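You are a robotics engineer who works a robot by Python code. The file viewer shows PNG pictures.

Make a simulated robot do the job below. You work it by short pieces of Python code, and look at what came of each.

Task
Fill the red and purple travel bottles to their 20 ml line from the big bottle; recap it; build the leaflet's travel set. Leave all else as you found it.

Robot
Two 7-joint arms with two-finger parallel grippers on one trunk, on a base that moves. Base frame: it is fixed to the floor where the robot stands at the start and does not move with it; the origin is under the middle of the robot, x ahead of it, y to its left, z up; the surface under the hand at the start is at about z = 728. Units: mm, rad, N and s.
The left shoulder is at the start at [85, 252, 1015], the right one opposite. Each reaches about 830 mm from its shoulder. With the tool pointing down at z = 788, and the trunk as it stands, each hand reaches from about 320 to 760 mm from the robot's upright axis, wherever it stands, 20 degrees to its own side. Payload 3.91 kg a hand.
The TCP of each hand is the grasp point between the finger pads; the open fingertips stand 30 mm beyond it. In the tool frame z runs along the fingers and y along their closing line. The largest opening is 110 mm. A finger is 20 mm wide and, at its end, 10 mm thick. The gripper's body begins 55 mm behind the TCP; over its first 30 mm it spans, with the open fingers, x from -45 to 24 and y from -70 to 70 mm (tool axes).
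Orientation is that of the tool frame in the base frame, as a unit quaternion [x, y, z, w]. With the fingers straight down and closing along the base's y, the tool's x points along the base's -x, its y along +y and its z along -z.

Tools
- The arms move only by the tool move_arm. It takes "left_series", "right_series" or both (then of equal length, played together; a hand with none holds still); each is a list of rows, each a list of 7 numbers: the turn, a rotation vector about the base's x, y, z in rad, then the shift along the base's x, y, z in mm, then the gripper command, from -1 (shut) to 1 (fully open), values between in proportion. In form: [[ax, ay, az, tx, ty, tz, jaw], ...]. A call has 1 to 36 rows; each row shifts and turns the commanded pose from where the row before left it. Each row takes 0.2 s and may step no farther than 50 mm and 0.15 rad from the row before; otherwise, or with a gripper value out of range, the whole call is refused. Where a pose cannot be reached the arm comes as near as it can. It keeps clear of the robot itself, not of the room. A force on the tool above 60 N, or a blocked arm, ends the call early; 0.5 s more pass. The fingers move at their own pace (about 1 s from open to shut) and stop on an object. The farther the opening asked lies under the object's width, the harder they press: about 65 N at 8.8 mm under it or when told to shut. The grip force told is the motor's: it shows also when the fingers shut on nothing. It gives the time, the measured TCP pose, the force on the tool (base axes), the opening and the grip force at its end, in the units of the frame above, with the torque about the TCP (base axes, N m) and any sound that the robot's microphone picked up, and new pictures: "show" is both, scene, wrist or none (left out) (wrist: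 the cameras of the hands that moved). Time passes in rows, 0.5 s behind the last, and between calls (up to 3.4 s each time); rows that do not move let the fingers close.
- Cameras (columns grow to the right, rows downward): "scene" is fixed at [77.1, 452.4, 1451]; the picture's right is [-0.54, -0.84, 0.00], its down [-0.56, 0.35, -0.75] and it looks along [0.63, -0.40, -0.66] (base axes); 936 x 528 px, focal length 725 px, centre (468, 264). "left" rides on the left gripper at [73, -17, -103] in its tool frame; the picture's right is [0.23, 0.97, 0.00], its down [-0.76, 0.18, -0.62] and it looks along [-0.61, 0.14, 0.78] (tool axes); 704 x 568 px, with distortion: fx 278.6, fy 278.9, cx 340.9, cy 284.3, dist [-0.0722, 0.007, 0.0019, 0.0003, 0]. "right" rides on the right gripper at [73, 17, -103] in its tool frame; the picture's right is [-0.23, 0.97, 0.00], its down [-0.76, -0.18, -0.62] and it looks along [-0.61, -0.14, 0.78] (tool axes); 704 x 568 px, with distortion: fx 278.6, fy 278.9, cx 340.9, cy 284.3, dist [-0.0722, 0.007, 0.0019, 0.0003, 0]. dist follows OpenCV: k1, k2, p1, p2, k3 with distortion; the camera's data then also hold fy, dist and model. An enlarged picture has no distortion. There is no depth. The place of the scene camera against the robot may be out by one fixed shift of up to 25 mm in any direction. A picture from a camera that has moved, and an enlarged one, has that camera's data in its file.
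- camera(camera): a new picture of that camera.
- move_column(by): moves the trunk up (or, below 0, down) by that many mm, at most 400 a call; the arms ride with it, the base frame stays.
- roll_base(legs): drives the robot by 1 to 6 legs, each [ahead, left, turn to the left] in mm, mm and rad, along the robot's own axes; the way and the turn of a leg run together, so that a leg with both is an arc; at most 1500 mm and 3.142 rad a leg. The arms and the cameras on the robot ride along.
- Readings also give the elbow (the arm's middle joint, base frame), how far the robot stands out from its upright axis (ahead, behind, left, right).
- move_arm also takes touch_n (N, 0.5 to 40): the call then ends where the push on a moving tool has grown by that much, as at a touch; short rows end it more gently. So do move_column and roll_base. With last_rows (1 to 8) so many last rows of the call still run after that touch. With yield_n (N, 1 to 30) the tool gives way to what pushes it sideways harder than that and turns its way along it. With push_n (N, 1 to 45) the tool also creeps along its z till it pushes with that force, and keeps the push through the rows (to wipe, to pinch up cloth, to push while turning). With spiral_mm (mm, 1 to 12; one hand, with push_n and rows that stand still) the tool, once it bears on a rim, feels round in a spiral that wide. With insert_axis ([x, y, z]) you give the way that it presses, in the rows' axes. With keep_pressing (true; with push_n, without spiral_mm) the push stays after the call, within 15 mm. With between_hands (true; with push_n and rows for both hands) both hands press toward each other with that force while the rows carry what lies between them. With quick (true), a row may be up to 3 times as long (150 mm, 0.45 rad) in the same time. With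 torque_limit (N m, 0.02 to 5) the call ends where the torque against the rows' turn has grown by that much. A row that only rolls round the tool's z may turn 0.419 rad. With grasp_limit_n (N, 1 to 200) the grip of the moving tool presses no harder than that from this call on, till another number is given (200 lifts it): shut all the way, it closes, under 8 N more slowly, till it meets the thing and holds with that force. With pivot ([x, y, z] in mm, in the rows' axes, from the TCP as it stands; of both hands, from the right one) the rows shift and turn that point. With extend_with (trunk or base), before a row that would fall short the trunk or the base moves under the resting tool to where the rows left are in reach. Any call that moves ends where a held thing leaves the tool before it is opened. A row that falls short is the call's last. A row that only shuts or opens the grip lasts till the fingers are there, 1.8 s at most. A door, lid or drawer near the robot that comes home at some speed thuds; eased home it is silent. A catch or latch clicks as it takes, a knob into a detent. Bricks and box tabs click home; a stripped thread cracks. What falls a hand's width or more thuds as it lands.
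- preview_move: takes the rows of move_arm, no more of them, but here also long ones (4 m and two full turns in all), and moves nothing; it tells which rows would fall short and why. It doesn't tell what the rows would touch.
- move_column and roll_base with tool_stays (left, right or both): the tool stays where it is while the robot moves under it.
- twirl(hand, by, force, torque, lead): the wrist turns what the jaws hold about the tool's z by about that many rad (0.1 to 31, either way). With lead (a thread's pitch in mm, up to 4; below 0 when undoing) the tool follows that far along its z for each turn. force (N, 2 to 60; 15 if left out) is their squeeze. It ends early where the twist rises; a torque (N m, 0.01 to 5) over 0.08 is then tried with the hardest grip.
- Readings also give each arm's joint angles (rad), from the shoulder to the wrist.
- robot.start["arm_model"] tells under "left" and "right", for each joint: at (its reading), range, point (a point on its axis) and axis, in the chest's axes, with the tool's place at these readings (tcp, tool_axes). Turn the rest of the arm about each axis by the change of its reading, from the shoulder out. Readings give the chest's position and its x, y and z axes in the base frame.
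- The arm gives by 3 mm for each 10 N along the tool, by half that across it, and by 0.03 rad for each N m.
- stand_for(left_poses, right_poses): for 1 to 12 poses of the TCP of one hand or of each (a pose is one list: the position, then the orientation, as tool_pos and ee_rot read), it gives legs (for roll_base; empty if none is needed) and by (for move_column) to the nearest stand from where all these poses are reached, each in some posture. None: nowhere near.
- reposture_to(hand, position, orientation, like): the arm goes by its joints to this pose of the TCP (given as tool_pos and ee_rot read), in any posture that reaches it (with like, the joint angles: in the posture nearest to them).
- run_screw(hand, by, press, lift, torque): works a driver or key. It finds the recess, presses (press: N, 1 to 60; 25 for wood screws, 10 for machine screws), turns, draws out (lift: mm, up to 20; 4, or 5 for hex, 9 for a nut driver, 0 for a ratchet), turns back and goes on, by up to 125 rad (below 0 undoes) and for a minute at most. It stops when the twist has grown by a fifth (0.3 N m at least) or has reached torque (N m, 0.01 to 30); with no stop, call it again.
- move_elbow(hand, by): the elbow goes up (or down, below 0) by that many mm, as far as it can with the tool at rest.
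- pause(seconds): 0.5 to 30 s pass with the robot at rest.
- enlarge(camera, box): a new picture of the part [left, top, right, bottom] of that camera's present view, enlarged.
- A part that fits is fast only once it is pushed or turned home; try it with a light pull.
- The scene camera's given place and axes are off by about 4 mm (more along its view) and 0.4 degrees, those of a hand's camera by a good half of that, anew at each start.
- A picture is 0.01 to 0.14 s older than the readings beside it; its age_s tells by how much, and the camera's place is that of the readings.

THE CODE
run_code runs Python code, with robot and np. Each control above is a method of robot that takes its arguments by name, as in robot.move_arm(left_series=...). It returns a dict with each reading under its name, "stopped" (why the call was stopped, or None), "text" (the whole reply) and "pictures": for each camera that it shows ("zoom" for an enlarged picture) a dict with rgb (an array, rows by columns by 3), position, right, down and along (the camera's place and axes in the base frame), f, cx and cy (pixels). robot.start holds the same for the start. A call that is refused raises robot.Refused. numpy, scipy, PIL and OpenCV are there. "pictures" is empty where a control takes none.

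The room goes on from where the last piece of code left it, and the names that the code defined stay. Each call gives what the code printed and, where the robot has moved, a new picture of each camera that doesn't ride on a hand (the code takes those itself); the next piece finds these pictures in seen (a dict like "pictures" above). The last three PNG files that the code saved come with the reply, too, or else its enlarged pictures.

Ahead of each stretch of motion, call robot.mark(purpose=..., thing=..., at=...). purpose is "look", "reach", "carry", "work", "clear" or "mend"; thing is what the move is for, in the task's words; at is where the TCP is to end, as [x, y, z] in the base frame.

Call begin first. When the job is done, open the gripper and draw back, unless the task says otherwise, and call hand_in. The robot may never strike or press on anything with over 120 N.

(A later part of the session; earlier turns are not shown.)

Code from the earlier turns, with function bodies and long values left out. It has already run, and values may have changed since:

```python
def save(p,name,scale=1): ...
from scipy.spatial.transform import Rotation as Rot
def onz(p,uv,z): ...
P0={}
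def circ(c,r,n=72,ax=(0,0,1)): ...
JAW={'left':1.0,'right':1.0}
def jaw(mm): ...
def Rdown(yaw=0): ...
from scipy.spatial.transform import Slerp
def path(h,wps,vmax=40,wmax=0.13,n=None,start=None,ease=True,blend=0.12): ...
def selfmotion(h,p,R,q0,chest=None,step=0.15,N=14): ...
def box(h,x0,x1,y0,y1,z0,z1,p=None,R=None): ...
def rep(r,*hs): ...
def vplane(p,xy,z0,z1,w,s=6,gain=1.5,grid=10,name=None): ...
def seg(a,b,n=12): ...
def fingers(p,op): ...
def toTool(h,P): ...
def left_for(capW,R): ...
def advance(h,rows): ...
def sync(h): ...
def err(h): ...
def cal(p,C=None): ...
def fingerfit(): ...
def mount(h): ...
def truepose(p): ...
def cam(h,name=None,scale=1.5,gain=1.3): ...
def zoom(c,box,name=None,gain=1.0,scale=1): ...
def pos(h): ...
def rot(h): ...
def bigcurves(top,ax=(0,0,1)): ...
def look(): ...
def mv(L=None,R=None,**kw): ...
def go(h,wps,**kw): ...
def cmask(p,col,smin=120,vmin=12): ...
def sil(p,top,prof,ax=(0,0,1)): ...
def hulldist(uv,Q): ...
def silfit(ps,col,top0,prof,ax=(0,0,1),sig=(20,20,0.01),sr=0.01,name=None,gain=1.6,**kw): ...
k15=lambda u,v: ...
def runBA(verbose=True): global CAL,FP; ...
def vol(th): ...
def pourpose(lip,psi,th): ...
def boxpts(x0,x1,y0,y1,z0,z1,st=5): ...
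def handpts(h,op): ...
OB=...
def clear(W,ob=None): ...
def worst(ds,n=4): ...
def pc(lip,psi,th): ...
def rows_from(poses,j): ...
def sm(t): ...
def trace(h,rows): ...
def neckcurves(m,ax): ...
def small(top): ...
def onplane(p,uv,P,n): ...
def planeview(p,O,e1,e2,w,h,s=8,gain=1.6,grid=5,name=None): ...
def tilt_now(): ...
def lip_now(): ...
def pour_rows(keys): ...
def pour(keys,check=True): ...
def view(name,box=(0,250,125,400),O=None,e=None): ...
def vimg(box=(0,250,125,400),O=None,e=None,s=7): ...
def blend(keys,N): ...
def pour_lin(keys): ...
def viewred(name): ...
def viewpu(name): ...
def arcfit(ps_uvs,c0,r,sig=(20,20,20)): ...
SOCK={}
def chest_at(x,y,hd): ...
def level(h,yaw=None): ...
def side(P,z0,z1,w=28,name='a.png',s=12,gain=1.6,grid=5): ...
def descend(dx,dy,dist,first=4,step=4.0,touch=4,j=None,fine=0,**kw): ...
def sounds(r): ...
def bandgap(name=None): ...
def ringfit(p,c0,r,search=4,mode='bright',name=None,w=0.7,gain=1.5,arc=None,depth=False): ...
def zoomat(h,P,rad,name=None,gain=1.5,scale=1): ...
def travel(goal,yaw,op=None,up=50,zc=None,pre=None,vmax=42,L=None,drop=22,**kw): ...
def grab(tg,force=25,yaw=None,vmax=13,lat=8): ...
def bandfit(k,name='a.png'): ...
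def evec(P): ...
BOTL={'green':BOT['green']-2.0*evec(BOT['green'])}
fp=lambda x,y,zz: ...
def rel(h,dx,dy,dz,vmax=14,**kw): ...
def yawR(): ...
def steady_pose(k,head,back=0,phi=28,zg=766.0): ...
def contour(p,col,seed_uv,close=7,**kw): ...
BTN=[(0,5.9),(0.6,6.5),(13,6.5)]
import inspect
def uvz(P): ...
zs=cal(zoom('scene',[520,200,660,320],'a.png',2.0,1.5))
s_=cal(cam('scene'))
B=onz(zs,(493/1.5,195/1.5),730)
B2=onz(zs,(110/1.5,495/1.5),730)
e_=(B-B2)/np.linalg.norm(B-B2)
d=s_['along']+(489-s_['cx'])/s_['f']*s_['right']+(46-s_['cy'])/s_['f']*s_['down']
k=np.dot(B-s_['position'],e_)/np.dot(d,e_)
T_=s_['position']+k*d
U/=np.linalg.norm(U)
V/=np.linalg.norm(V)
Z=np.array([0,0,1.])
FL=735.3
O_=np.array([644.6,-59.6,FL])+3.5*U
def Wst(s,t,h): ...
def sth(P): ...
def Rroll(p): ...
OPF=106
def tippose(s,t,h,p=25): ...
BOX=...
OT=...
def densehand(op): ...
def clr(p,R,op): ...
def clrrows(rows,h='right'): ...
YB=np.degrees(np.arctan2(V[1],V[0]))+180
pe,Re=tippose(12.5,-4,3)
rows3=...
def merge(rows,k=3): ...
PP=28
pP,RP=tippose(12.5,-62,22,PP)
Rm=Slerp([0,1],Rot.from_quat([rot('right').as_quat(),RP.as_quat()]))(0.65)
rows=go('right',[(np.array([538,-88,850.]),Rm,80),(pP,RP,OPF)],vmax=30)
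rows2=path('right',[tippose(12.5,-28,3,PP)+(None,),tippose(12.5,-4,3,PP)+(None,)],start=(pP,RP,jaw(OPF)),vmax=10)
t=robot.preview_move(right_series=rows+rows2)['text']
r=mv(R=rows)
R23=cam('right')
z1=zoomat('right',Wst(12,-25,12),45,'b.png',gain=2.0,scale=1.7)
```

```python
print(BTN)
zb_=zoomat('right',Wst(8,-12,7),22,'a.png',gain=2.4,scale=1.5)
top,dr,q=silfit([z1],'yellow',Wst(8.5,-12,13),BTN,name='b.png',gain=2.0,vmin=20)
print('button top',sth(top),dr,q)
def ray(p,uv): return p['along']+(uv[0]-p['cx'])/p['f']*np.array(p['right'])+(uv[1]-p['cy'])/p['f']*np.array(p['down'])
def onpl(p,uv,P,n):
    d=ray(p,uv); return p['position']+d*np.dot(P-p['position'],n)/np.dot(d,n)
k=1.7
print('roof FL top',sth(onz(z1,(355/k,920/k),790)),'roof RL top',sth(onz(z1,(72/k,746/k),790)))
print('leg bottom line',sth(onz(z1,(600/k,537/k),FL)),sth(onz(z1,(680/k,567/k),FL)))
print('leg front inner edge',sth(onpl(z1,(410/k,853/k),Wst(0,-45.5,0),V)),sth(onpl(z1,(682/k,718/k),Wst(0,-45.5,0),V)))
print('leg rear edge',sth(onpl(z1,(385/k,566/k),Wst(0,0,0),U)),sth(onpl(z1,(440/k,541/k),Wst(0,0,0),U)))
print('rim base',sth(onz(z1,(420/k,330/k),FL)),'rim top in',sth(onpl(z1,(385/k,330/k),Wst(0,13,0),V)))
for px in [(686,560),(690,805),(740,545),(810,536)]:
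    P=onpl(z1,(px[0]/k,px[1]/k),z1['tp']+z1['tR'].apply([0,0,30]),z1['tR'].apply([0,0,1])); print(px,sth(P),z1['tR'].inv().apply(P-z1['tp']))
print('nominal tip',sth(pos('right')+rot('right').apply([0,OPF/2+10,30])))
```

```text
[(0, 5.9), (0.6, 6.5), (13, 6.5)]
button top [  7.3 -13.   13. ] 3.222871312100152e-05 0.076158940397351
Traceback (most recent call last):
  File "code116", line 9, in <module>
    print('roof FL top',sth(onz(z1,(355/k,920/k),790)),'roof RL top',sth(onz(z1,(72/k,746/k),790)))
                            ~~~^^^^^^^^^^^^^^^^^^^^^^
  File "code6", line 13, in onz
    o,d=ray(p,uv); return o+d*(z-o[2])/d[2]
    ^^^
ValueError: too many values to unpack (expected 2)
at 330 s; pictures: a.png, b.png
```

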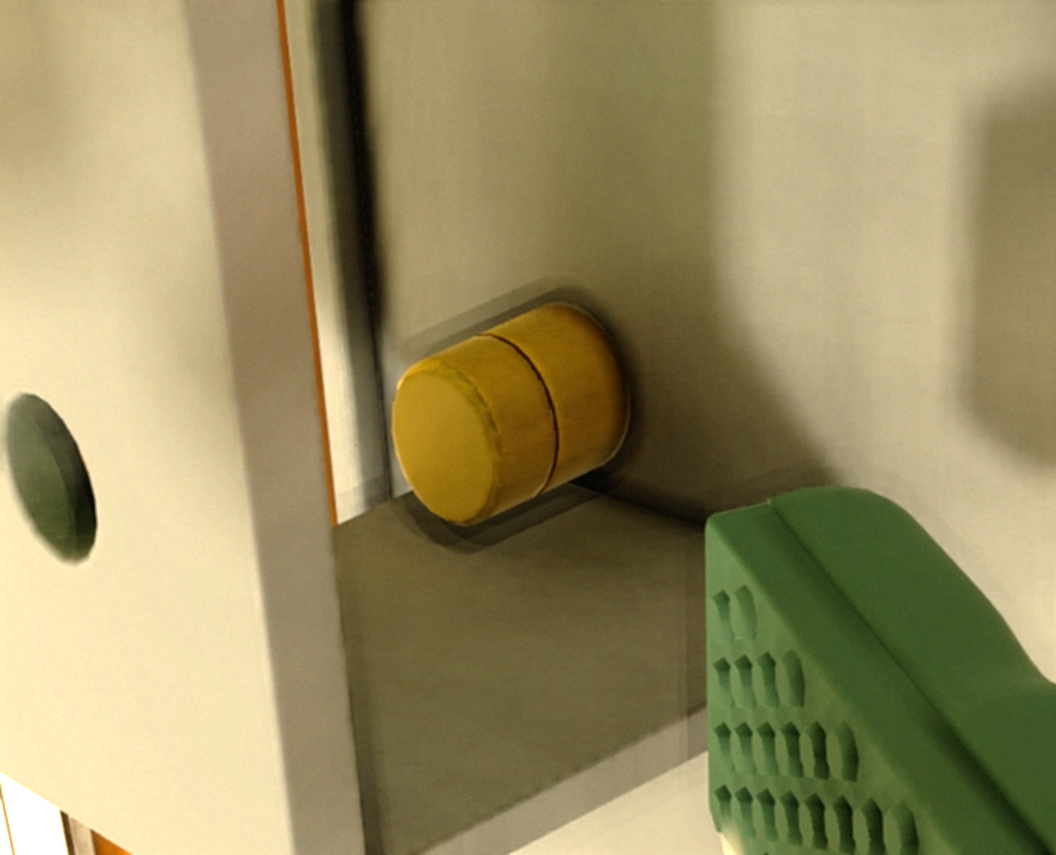

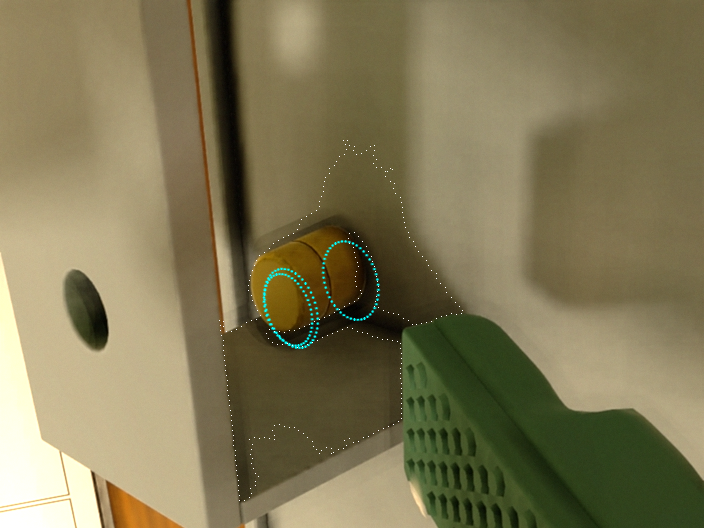

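```python
import linecache,ast
src=''.join(linecache.getlines('code6'))
for nd in ast.parse(src).body:
    if isinstance(nd,ast.FunctionDef) and nd.name=='ray':
        s_src=ast.get_source_segment(src,nd); print(s_src); exec(s_src,globals())
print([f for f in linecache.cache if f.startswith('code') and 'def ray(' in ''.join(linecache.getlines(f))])
def onpl(p,uv,P,n):
    o,d=ray(p,uv); return o+d*np.dot(P-o,n)/np.dot(d,n)
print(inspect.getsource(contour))
top,dr,q=silfit([z1],'yellow',Wst(8.5,-12,13),BTN,name='b.png',gain=2.0,vmin=20,smin=190)
print('button top',sth(top),dr,q)
k=1.7
print('roof FL top',sth(onz(z1,(355/k,920/k),790)),'roof RL top',sth(onz(z1,(72/k,746/k),790)))
print('leg bottom line',sth(onz(z1,(600/k,537/k),FL)),sth(onz(z1,(680/k,567/k),FL)))
print('leg front inner edge',sth(onpl(z1,(410/k,853/k),Wst(0,-45.5,0),V)),sth(onpl(z1,(682/k,718/k),Wst(0,-45.5,0),V)))
print('leg rear edge',sth(onpl(z1,(385/k,566/k),Wst(0,0,0),U)),sth(onpl(z1,(440/k,541/k),Wst(0,0,0),U)))
print('rim base',sth(onz(z1,(420/k,330/k),FL)),'rim top in',sth(onpl(z1,(385/k,330/k),Wst(0,13,0),V)))
for px in [(686,560),(690,805),(740,545),(810,536)]:
    P=onpl(z1,(px[0]/k,px[1]/k),z1['tp']+z1['tR'].apply([0,0,30]),z1['tR'].apply([0,0,1])); print(px,sth(P),z1['tR'].inv().apply(P-z1['tp']))
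print('nominal tip',sth(pos('right')+rot('right').apply([0,OPF/2+10,30])))
```

```text
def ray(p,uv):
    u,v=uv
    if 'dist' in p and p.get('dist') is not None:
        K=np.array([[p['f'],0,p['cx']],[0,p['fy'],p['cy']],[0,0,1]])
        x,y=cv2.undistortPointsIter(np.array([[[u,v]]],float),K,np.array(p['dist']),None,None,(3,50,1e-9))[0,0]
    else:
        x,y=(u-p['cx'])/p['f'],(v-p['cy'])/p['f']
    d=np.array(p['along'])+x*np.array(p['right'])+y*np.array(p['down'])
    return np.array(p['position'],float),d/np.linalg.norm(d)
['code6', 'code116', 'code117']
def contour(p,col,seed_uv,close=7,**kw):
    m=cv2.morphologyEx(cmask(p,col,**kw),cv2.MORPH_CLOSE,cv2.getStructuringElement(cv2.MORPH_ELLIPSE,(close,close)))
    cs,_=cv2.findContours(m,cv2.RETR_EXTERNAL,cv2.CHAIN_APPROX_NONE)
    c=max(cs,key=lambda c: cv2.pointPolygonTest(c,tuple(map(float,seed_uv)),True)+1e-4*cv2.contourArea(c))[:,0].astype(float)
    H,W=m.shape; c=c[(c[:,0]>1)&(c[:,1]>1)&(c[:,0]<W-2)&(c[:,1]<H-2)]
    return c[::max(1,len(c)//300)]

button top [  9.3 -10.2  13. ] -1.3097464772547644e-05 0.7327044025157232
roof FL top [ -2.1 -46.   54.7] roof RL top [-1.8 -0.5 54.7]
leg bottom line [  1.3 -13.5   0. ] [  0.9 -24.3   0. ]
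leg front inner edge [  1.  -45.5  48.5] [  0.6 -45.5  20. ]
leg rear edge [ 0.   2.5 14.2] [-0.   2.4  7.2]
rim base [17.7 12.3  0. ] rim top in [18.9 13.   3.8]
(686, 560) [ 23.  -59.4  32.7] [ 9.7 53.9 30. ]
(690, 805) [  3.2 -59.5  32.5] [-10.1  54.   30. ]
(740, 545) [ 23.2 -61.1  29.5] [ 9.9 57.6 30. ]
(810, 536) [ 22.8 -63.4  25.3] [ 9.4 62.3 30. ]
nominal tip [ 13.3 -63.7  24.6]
at 330 s; pictures: b.png
```

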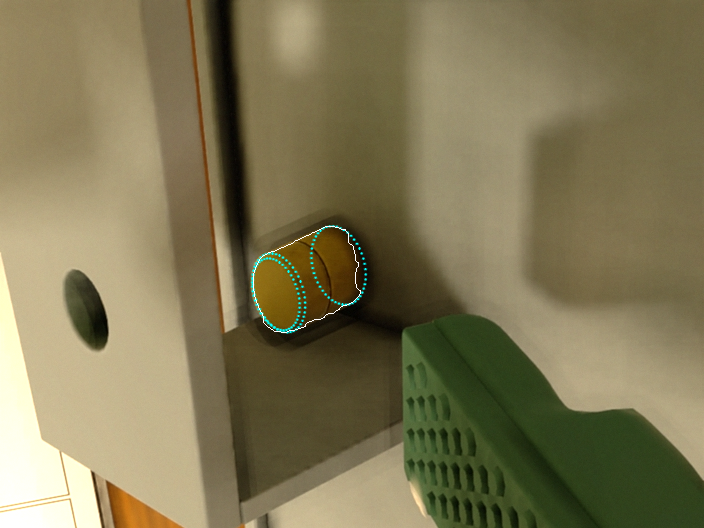

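```python
def tipnow(): return sth(np.mean([(cam('right'),pos('right')+rot('right').apply([0,OPF/2+10,30]))[1] for _ in range(4)],0))
t0=tipnow(); print(t0)
def tiprows(t0,tg,n,j):
    d=np.array(tg,float)-t0; D=d[0]*U+d[1]*V+d[2]*Z
    return [[0.,0.,0.]+[float(x) for x in D/n]+[float(j)]]*n
tg=[14.2,-27,2.5]
robot.mark(purpose="reach",thing="yellow button",at=[float(x) for x in tippose(*tg,PP)[0]])
r=mv(R=tiprows(t0,tg,9,jaw(OPF)),touch_n=2.5); rep(r,'right'); print(tipnow())
z1=zoomat('right',Wst(12,-15,10),35,'b.png',gain=2.2,scale=1.7)
zs=cal(zoom('scene',[550,255,680,345],'a.png',2.2,1.3))
```

```text
[ 13.3 -63.7  24.6]
t 331.9 stopped: None
right p=[625.  -83.1 806.9] F=[-0.5  0.2 -0.7] T=[-0.02, -0.01, -0.02] open=106.2 grip=0.1 q=[2.37, 2.18, -2.07, 2.09, 0.37, -0.48, -0.48] elbow [ 221.3 -302.7  978.2]
  > right joints allow a turn about the tool's z of: [4.189, -5.061]
[ 13.9 -28.8   1.9]
at 332 s; pictures: scene, b.png, a.png
```

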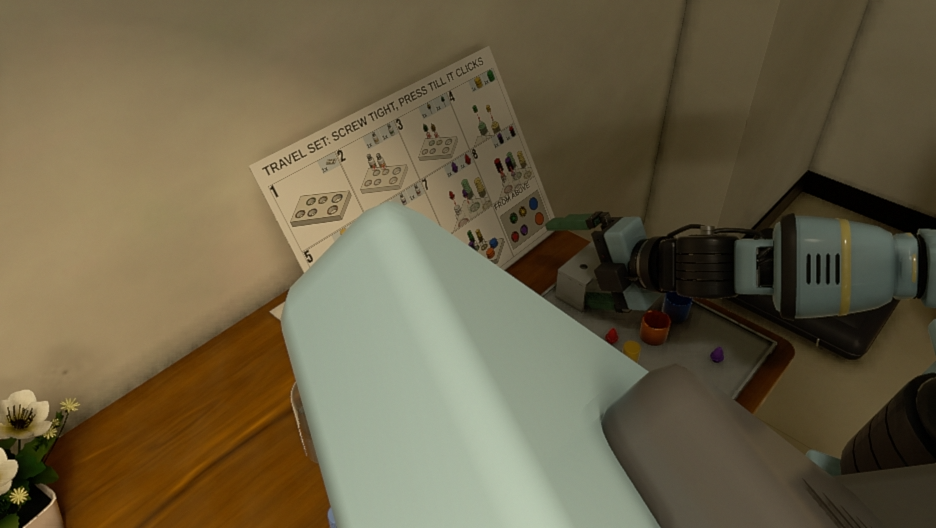

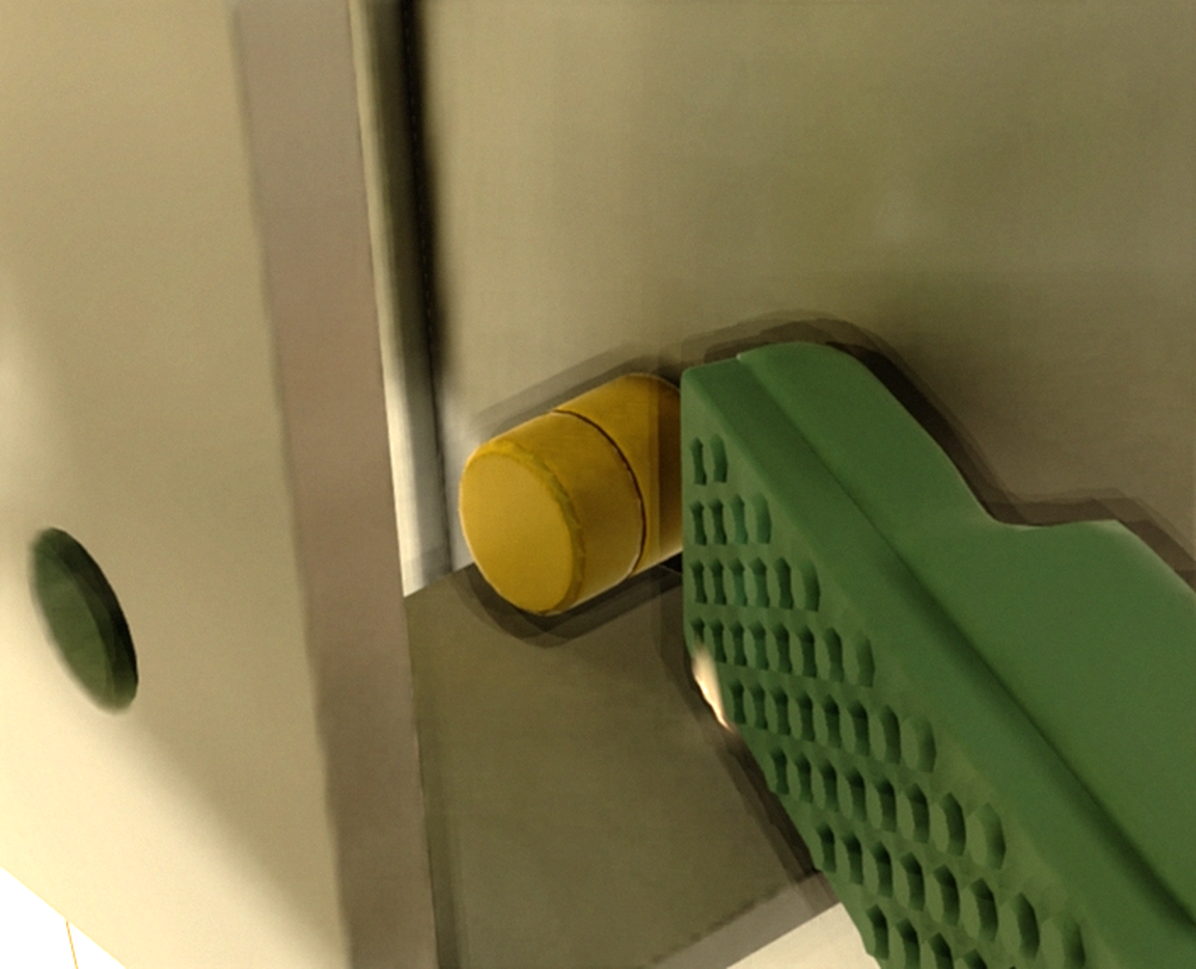

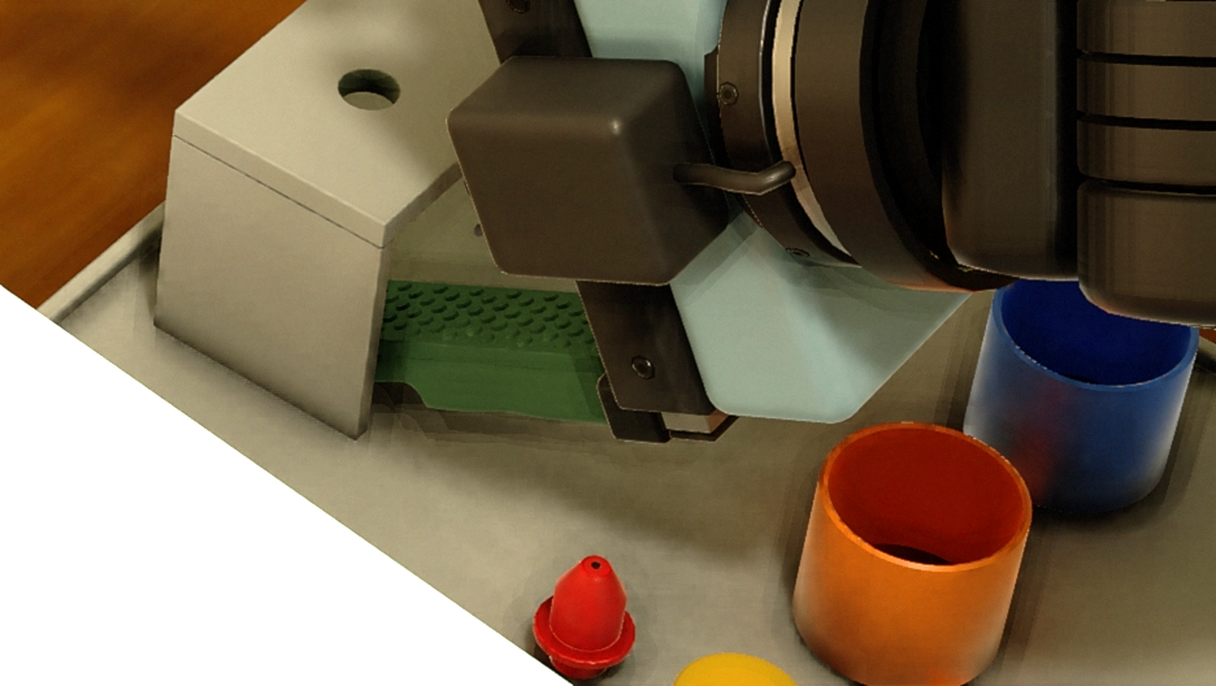

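```python
t0=tipnow(); tg=[14.0,-5.8,2.3]
robot.mark(purpose="work",thing="yellow button",at=[float(x) for x in tippose(*tg,PP)[0]])
r=mv(R=tiprows(t0,tg,9,jaw(OPF)),touch_n=2.0); rep(r,'right'); print(tipnow())
z1=zoomat('right',Wst(12,0,10),35,'b.png',gain=2.2,scale=1.7)
```

```text
t 334.1 stopped: None
right p=[648.5 -76.  805.9] F=[-0.8 -0.1 -0.1] T=[0.01, 0.04, 0.01] open=106.2 grip=0.1 q=[2.4, 2.11, -2.09, 2.02, 0.39, -0.48, -0.49] elbow [ 245.6 -296.6  973. ]
  > right joints allow a turn about the tool's z of: [4.014, -5.061]
[13.4 -4.4  0.9]
at 334 s; pictures: scene, b.png
```

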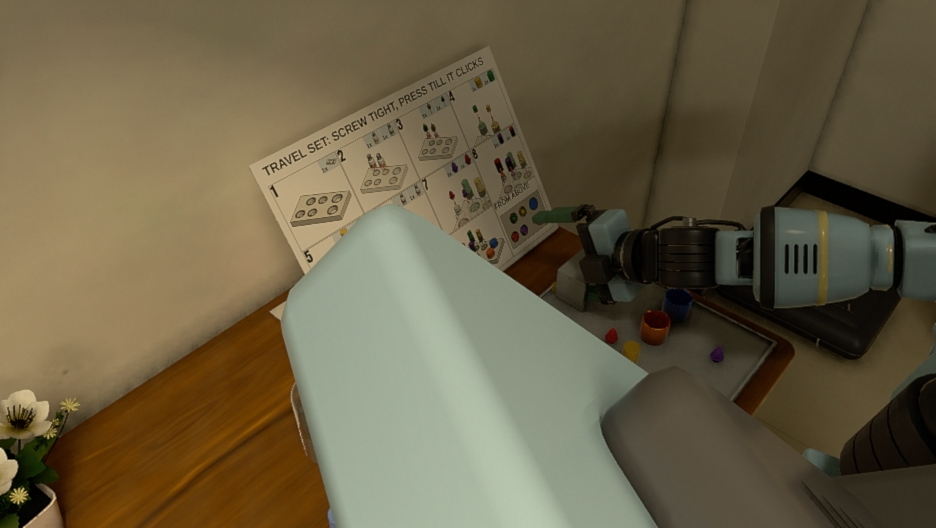

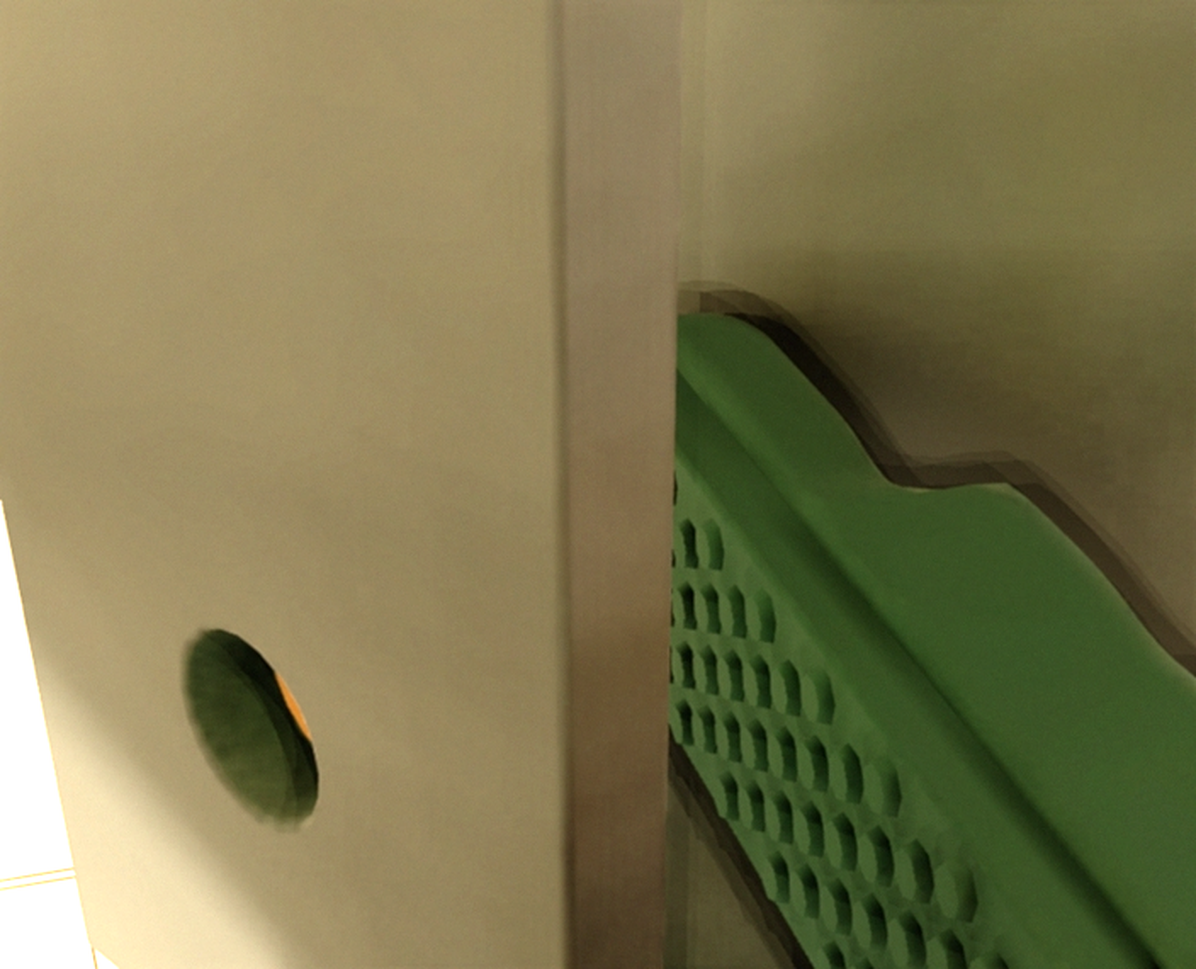

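```python
t0=tipnow()
robot.mark(purpose="clear",thing="yellow button",at=[float(x) for x in tippose(14,-62,24,PP)[0]])
j=jaw(OPF)
rows=tiprows(t0,t0+[0,-4,0.6],2,j)+tiprows(t0+[0,-4,0.6],[14,-20,4],2,j)+tiprows(np.array([14,-20,4.]),[14,-62,24],3,j)
print(clrrows(rows))
r=mv(R=rows); rep(r,'right'); print(tipnow())
z1=zoomat('right',Wst(10,0,10),30,'b.png',gain=2.2,scale=1.7)
top,dr,q=silfit([z1],'yellow',Wst(9,6,13),BTN,name='a.png',gain=2.0,vmin=20,smin=190); print(sth(top),q)
```

```text
[('floor', 0.9), ('legL', 3.3), ('rim', 12.7), ('roof', 14.6), ('dr_red', 15.1), ('jar_or', 16.9)]
t 335.8 stopped: None
right p=[593.3 -94.5 830. ] F=[0.5 0.8 0. ] T=[0.0, -0.02, 0.01] open=106.2 grip=0.1 q=[2.26, 2.28, -1.96, 2.2, 0.43, -0.48, -0.52] elbow [ 187.7 -310.2  993.8]
  > right joints allow a turn about the tool's z of: [4.189, -4.887]
[ 16.  -62.4  25. ]
[ 9.4  9.  13. ] 0.5817694369973191
at 336 s; pictures: scene, b.png, a.png
```

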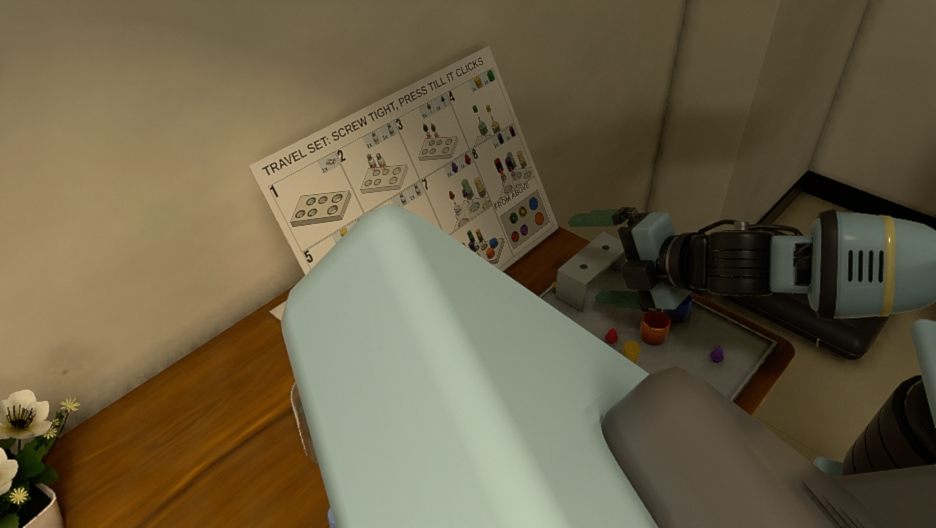

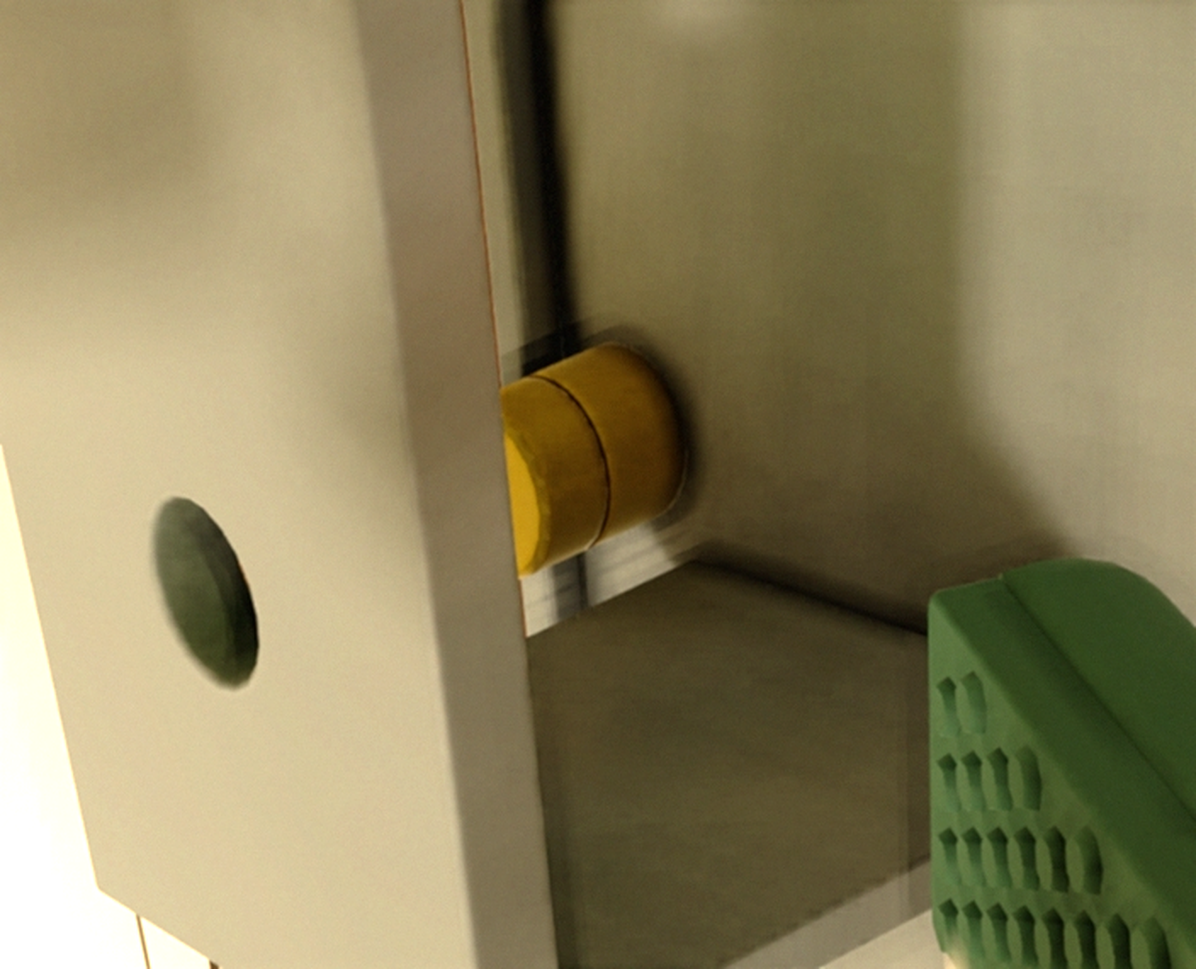

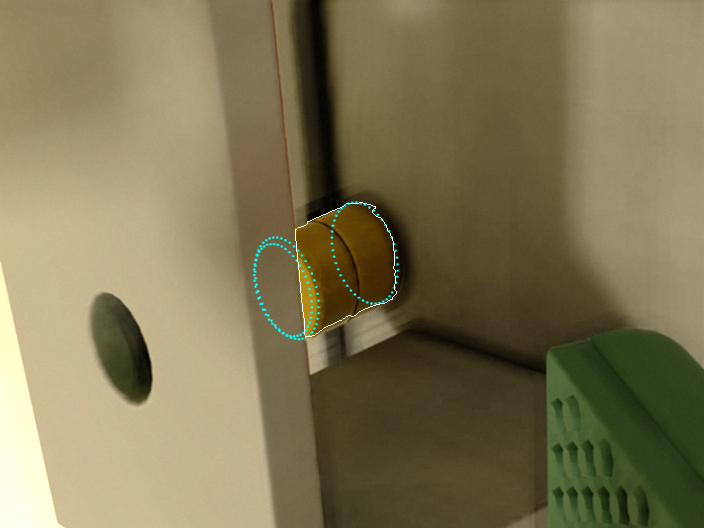

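```python
p0=pos('right'); Rs_=Slerp([0,1],Rot.from_quat([rot('right').as_quat(),Rdown(YB).as_quat()]))
goal=Wst(9,14,92)
rows=go('right',[(p0+[0,0,22]-6*V,Rs_(0.1),90),(Wst(10,-35,128),Rs_(0.55),55),(Wst(9,12,108),Rdown(YB),30),(goal,Rdown(YB),30)],vmax=32)
print(len(rows),clrrows(rows))
t=robot.preview_move(right_series=rows+[[0,0,0,0,0,-56,rows[-1][6]]])['text']; print(t)
if 'every row' in t and clrrows(rows)[0][1]>5:
    robot.mark(purpose="reach",thing="yellow button",at=[float(x) for x in Wst(9,14,37)])
    r=mv(R=rows); rep(r,'right'); print(sth(pos('right')),rot('right').apply([0,0,1]),yawR())
    R24=cam('right'); save(np.clip(R24['rgb'].astype(float)*1.6,0,255),'a.png',1.2)
    z1=zoomat('right',Wst(9,6,22),32,'b.png',gain=1.8,scale=1.7)
```

```text
17 [('roof', 8.1), ('legL', 8.4), ('jar_or', 17.8), ('floor', 25.0), ('dr_red', 25.4), ('jar_bl', 33.2)]
every row is in reach
t 339.9 stopped: None
right p=[661.3 -66.7 826.5] F=[-0.1  0.4  0.7] T=[0.0, -0.03, -0.02] open=30.5 grip=0.1 q=[0.02, 2.43, -0.64, 1.43, -0.13, 0.83, -0.35] elbow [ 417.   -43.8 1204.5]
  > right joints allow a turn about the tool's z of: [3.491, -3.142]
[ 7.9 14.1 91.2] [-0.  0. -1.] -164.20268084597618
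at 340 s; pictures: scene, a.png, b.png
```

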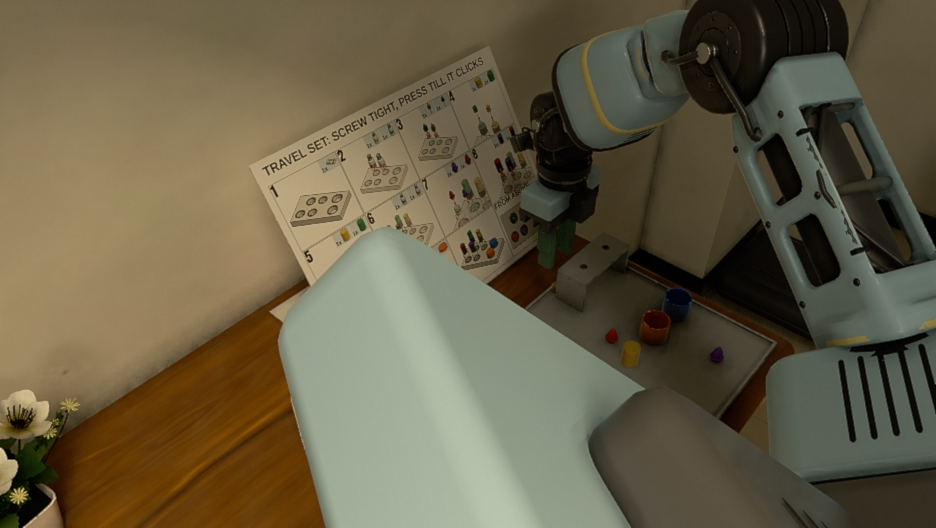

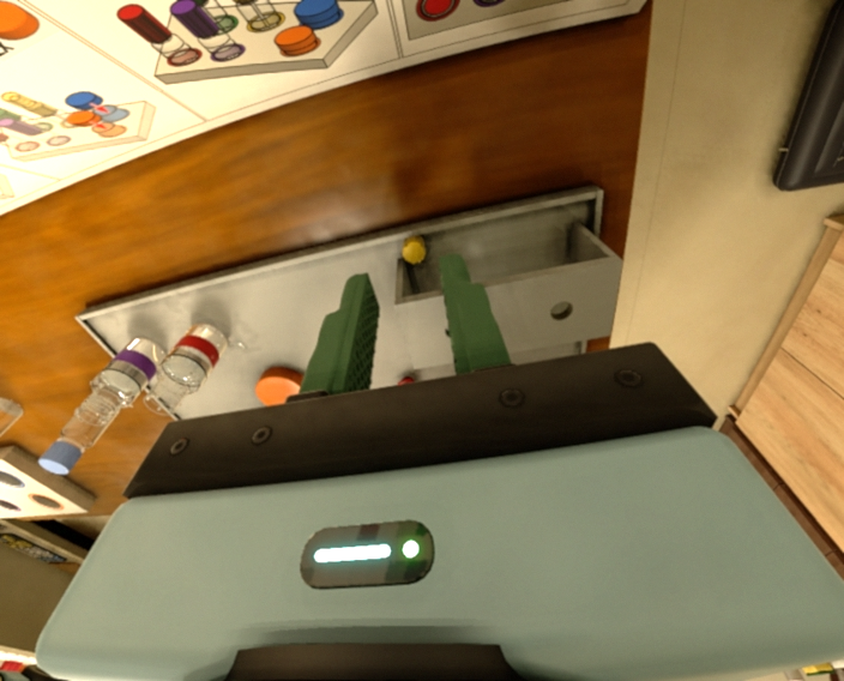

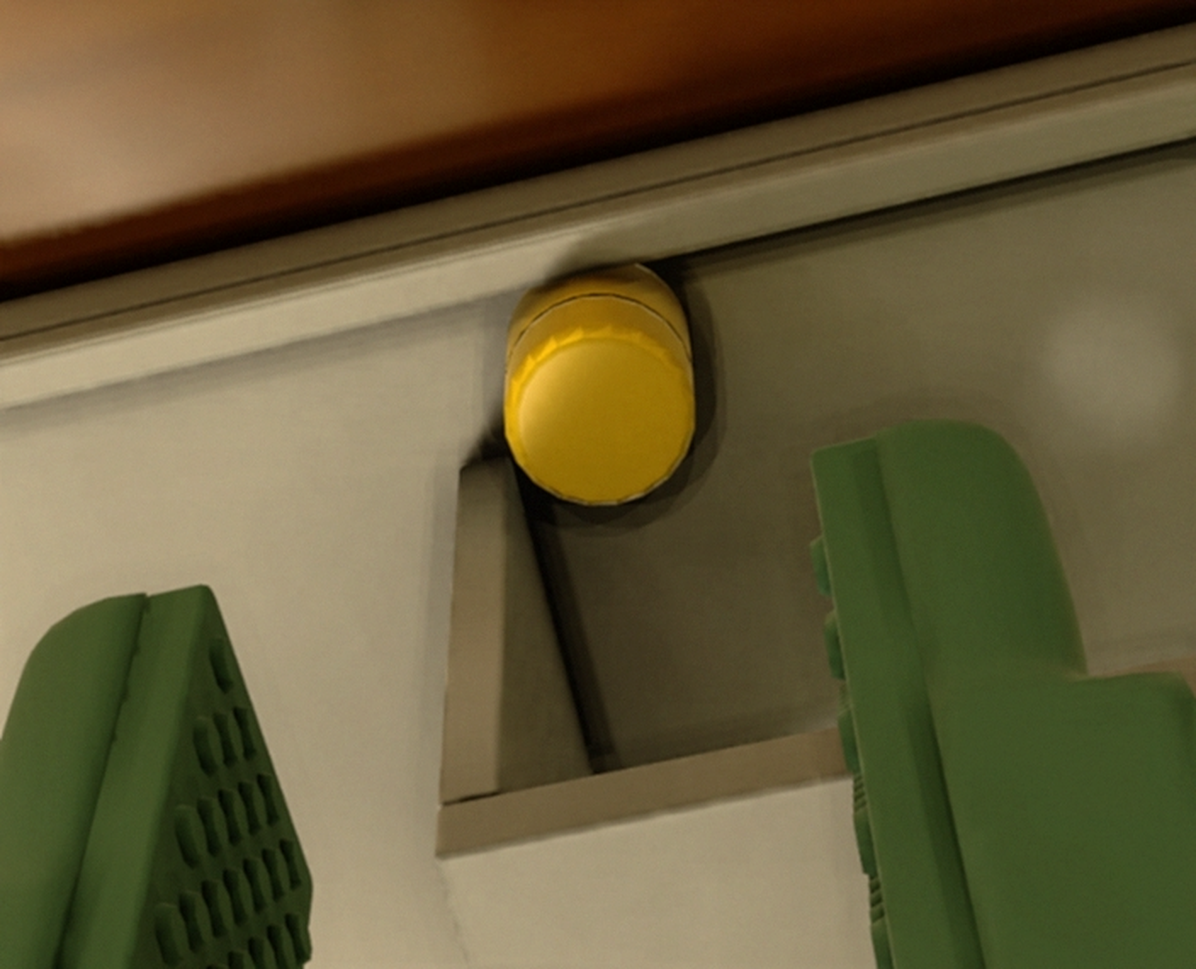

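```python
k=1.7
c,rr,sc=ringfit(z1,Wst(9,8,12.6),6.4,search=4,mode='edge',arc=(170,370),name='a.png'); print('button',sth(c),rr,sc)
print('leg bottom rear outer',sth(onz(z1,(460/k,470/k),FL)),'inner',sth(onz(z1,(505/k,457/k),FL)))
print('roof top corner',sth(onz(z1,(437/k,858/k),790)),sth(onz(z1,(845/k,778/k),790)))
for hh in (3,4,5): print('rim top in/out',hh,sth(onz(z1,(900/k,208/k),FL+hh)),sth(onz(z1,(900/k,153/k),FL+hh)))
for px in [(900,130),(900,90)]: print(px,sth(onpl(z1,(px[0]/k,px[1]/k),Wst(0,18.5,0),V)))
print(sth(z1['tp']))
g=Wst(8,13,37)
rows=[[0,0,0,0,0,-54,0],[0,0,0,0,0,70,0]]
print(robot.preview_move(right_series=rows)['text'])
```

```text
button [ 9.4  7.1 12.6] 6.61 8.1
leg bottom rear outer [-2.8 -0.2  0. ] inner [0.8 0.  0. ]
roof top corner [-2.4  0.6 54.7] [22.   0.4 54.7]
rim top in/out 3 [32.1 12.8  3. ] [32.7 16.5  3. ]
rim top in/out 4 [32.1 13.2  4. ] [32.7 16.9  4. ]
rim top in/out 5 [32.1 13.6  5. ] [32.7 17.3  5. ]
(900, 130) [32.9 18.5  4.2]
(900, 90) [33.7 18.5 -3.5]
[ 7.9 14.1 91.2]
every row is in reach
at 340 s; pictures: scene, a.png
```

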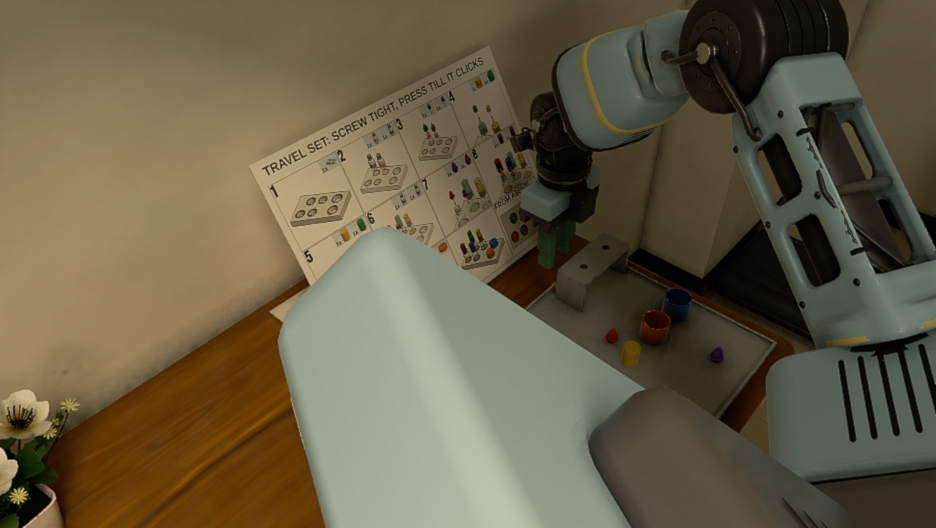

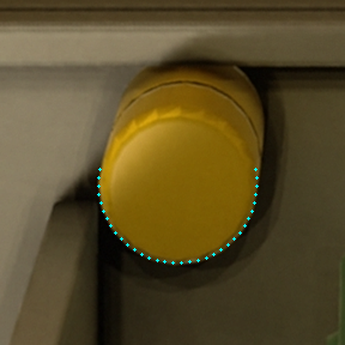

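```python
def tcpnow(): return sth(np.mean([(cam('right'),pos('right'))[1] for _ in range(3)],0))
t0=tcpnow(); j=jaw(26)
a=np.array([9.4,12.9,82]); b=np.array([9.4,12.6,36.0])
r=mv(R=tiprows(t0,a,2,j)+tiprows(a,b,10,j),touch_n=3); rep(r,'right'); print(tcpnow())
z1=zoomat('right',Wst(9,6,15),25,'b.png',gain=1.8,scale=1.5)
c,rr,sc=ringfit(z1,Wst(9,7,12.6),6.4,search=3,mode='edge',arc=(170,370)); print('button',sth(c),rr,sc,z1['tR'].inv().apply(c-z1['tp']))
zs=cal(zoom('scene',[525,240,605,315],'a.png',2.2,1.3))
```

```text
t 342.7 stopped: None
right p=[661.1 -67.8 771.4] F=[-0.2 -0.9 -0.5] T=[0.07, 0.03, 0.0] open=26.4 grip=0.1 q=[-0.07, 2.34, -0.55, 1.42, -0.22, 0.74, -0.3] elbow [ 432.1  -54.4 1168.8]
  > right joints allow a turn about the tool's z of: [3.665, -3.142]
[ 9.  13.5 36.1]
button [ 8.6  7.9 12.6] 6.55 8.0 [-5.7 -0.3 23.5]
at 343 s; pictures: scene, b.png, a.png
```

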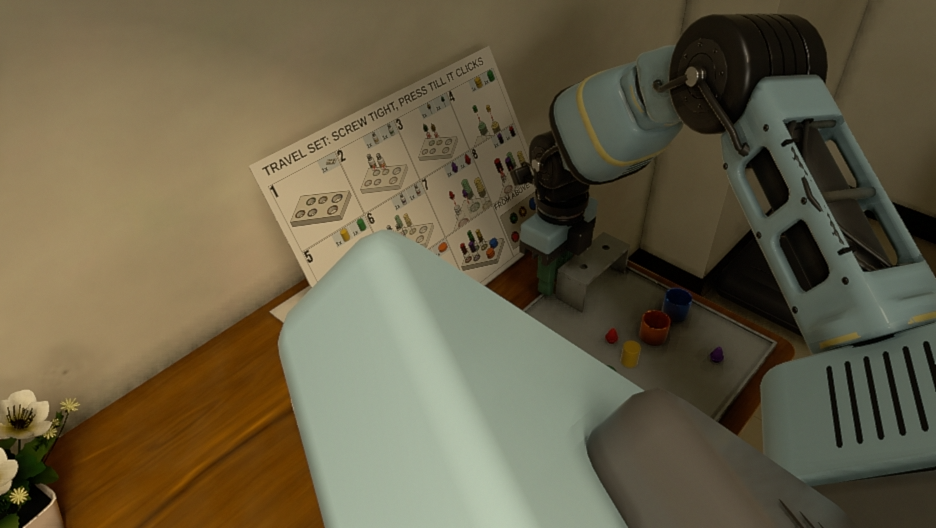

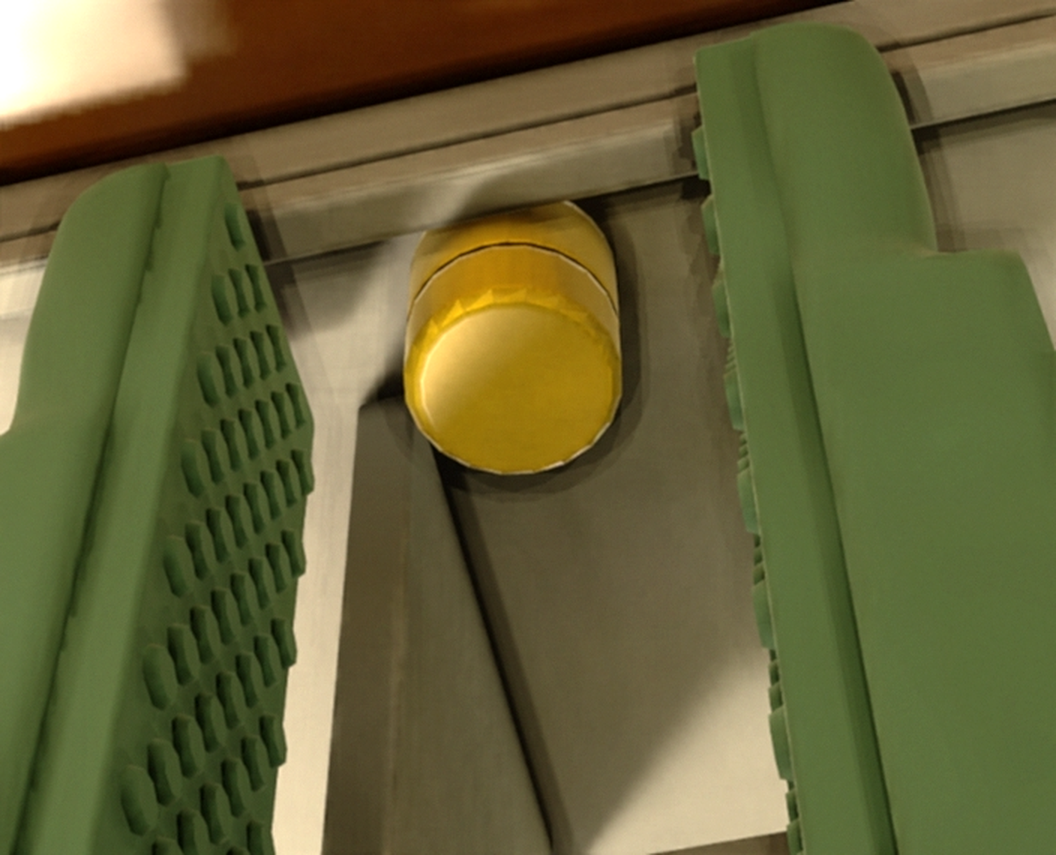

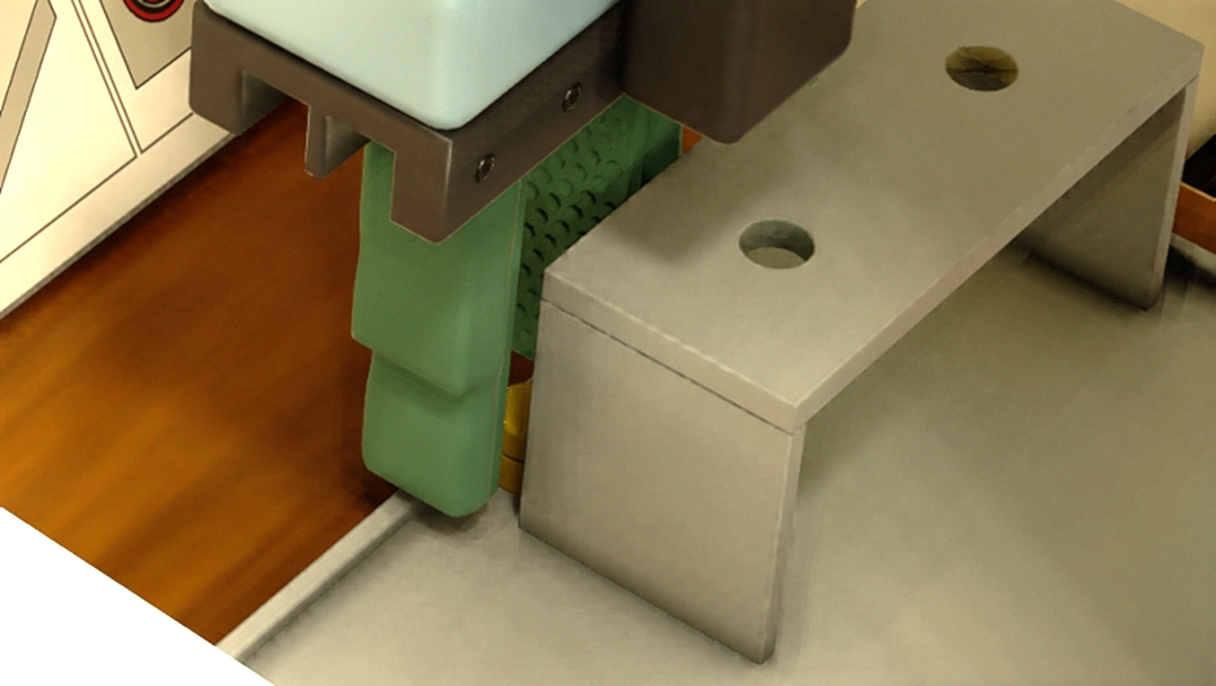

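```python
d=-0.6*V-0.6*Z
r=mv(R=[[0,0,0]+[float(x) for x in d]+[jaw(24)],[0]*6+[-1.0]],grasp_limit_n=28); rep(r,'right')
z1=zoomat('right',Wst(9,6,15),25,'b.png',gain=1.8,scale=1.2)
c,rr,sc=ringfit(z1,Wst(9,7,12.6),6.4,search=3,mode='edge',arc=(200,340)); print('button',sth(c),rr,sc,z1['tR'].inv().apply(c-z1['tp']))
# preview the carry to the yellow pump
p0=pos('right'); print(BOTL,SOCK)
for yw in (61,):
    Rs_=Slerp([0,1],Rot.from_quat([rot('right').as_quat(),Rdown(yw).as_quat()]))
    goal=np.r_[SOCK['yellow'][:2],872]
    wps=[(p0+[0,0,8]+1.5*V,None),(p0+[0,0,40]+5*V,None),(p0+[0,0,85]+4*V,None),(np.array([580,90,925.]),Rs_(0.35)),(np.array([420,360,925.]),Rs_(0.85)),(goal+[6,-12,18],Rs_(1.0)),(goal,Rs_(1.0))]
    rows=go('right',wps,vmax=38); print(len(rows),robot.preview_move(right_series=rows+[[0,0,0,0,0,-25,-1]])['text'])
```

```text
t 344.4 stopped: None
right p=[659.1 -68.5 770.6] F=[ 0.6  0.  -0.5] T=[-0.02, -0.02, -0.01] open=11.9 grip=25.6 q=[-0.07, 2.34, -0.55, 1.42, -0.22, 0.74, -0.3] elbow [ 432.1  -54.4 1168.8]
  > right joints allow a turn about the tool's z of: [3.665, -3.142]
button [ 8.4  4.6 12.6] 4.97 6.2 [-6.9 -0.6 22.6]
{'green': array([315.7, 537.4, 750.4]), 'yellow': array([330. , 489.3, 750.4]), 'red': array([251. , 543.4, 750.4]), 'purple': array([265.5, 495.6, 750.4])} {'orange': array([290.1, 410.6, 750.4]), 'purple': array([265.2, 493.5, 750.4]), 'red': array([250.8, 541.3, 750.4]), 'blue': array([347.7, 427.6, 750.4]), 'yellow': array([329.9, 486.9, 750.4]), 'green': array([315.4, 534.7, 750.4])}
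24 right hand would fall short: row 18, 19, 20, 21, 22, 23, 24 (row 18: joint 2, 7 at its end (1 is at the shoulder); short by 36.0 mm and 0.122 rad; another posture of the arm reaches the last pose; with extend_with the robot looks for a place from which the rows are in reach)
at 344 s; pictures: scene, b.png
```

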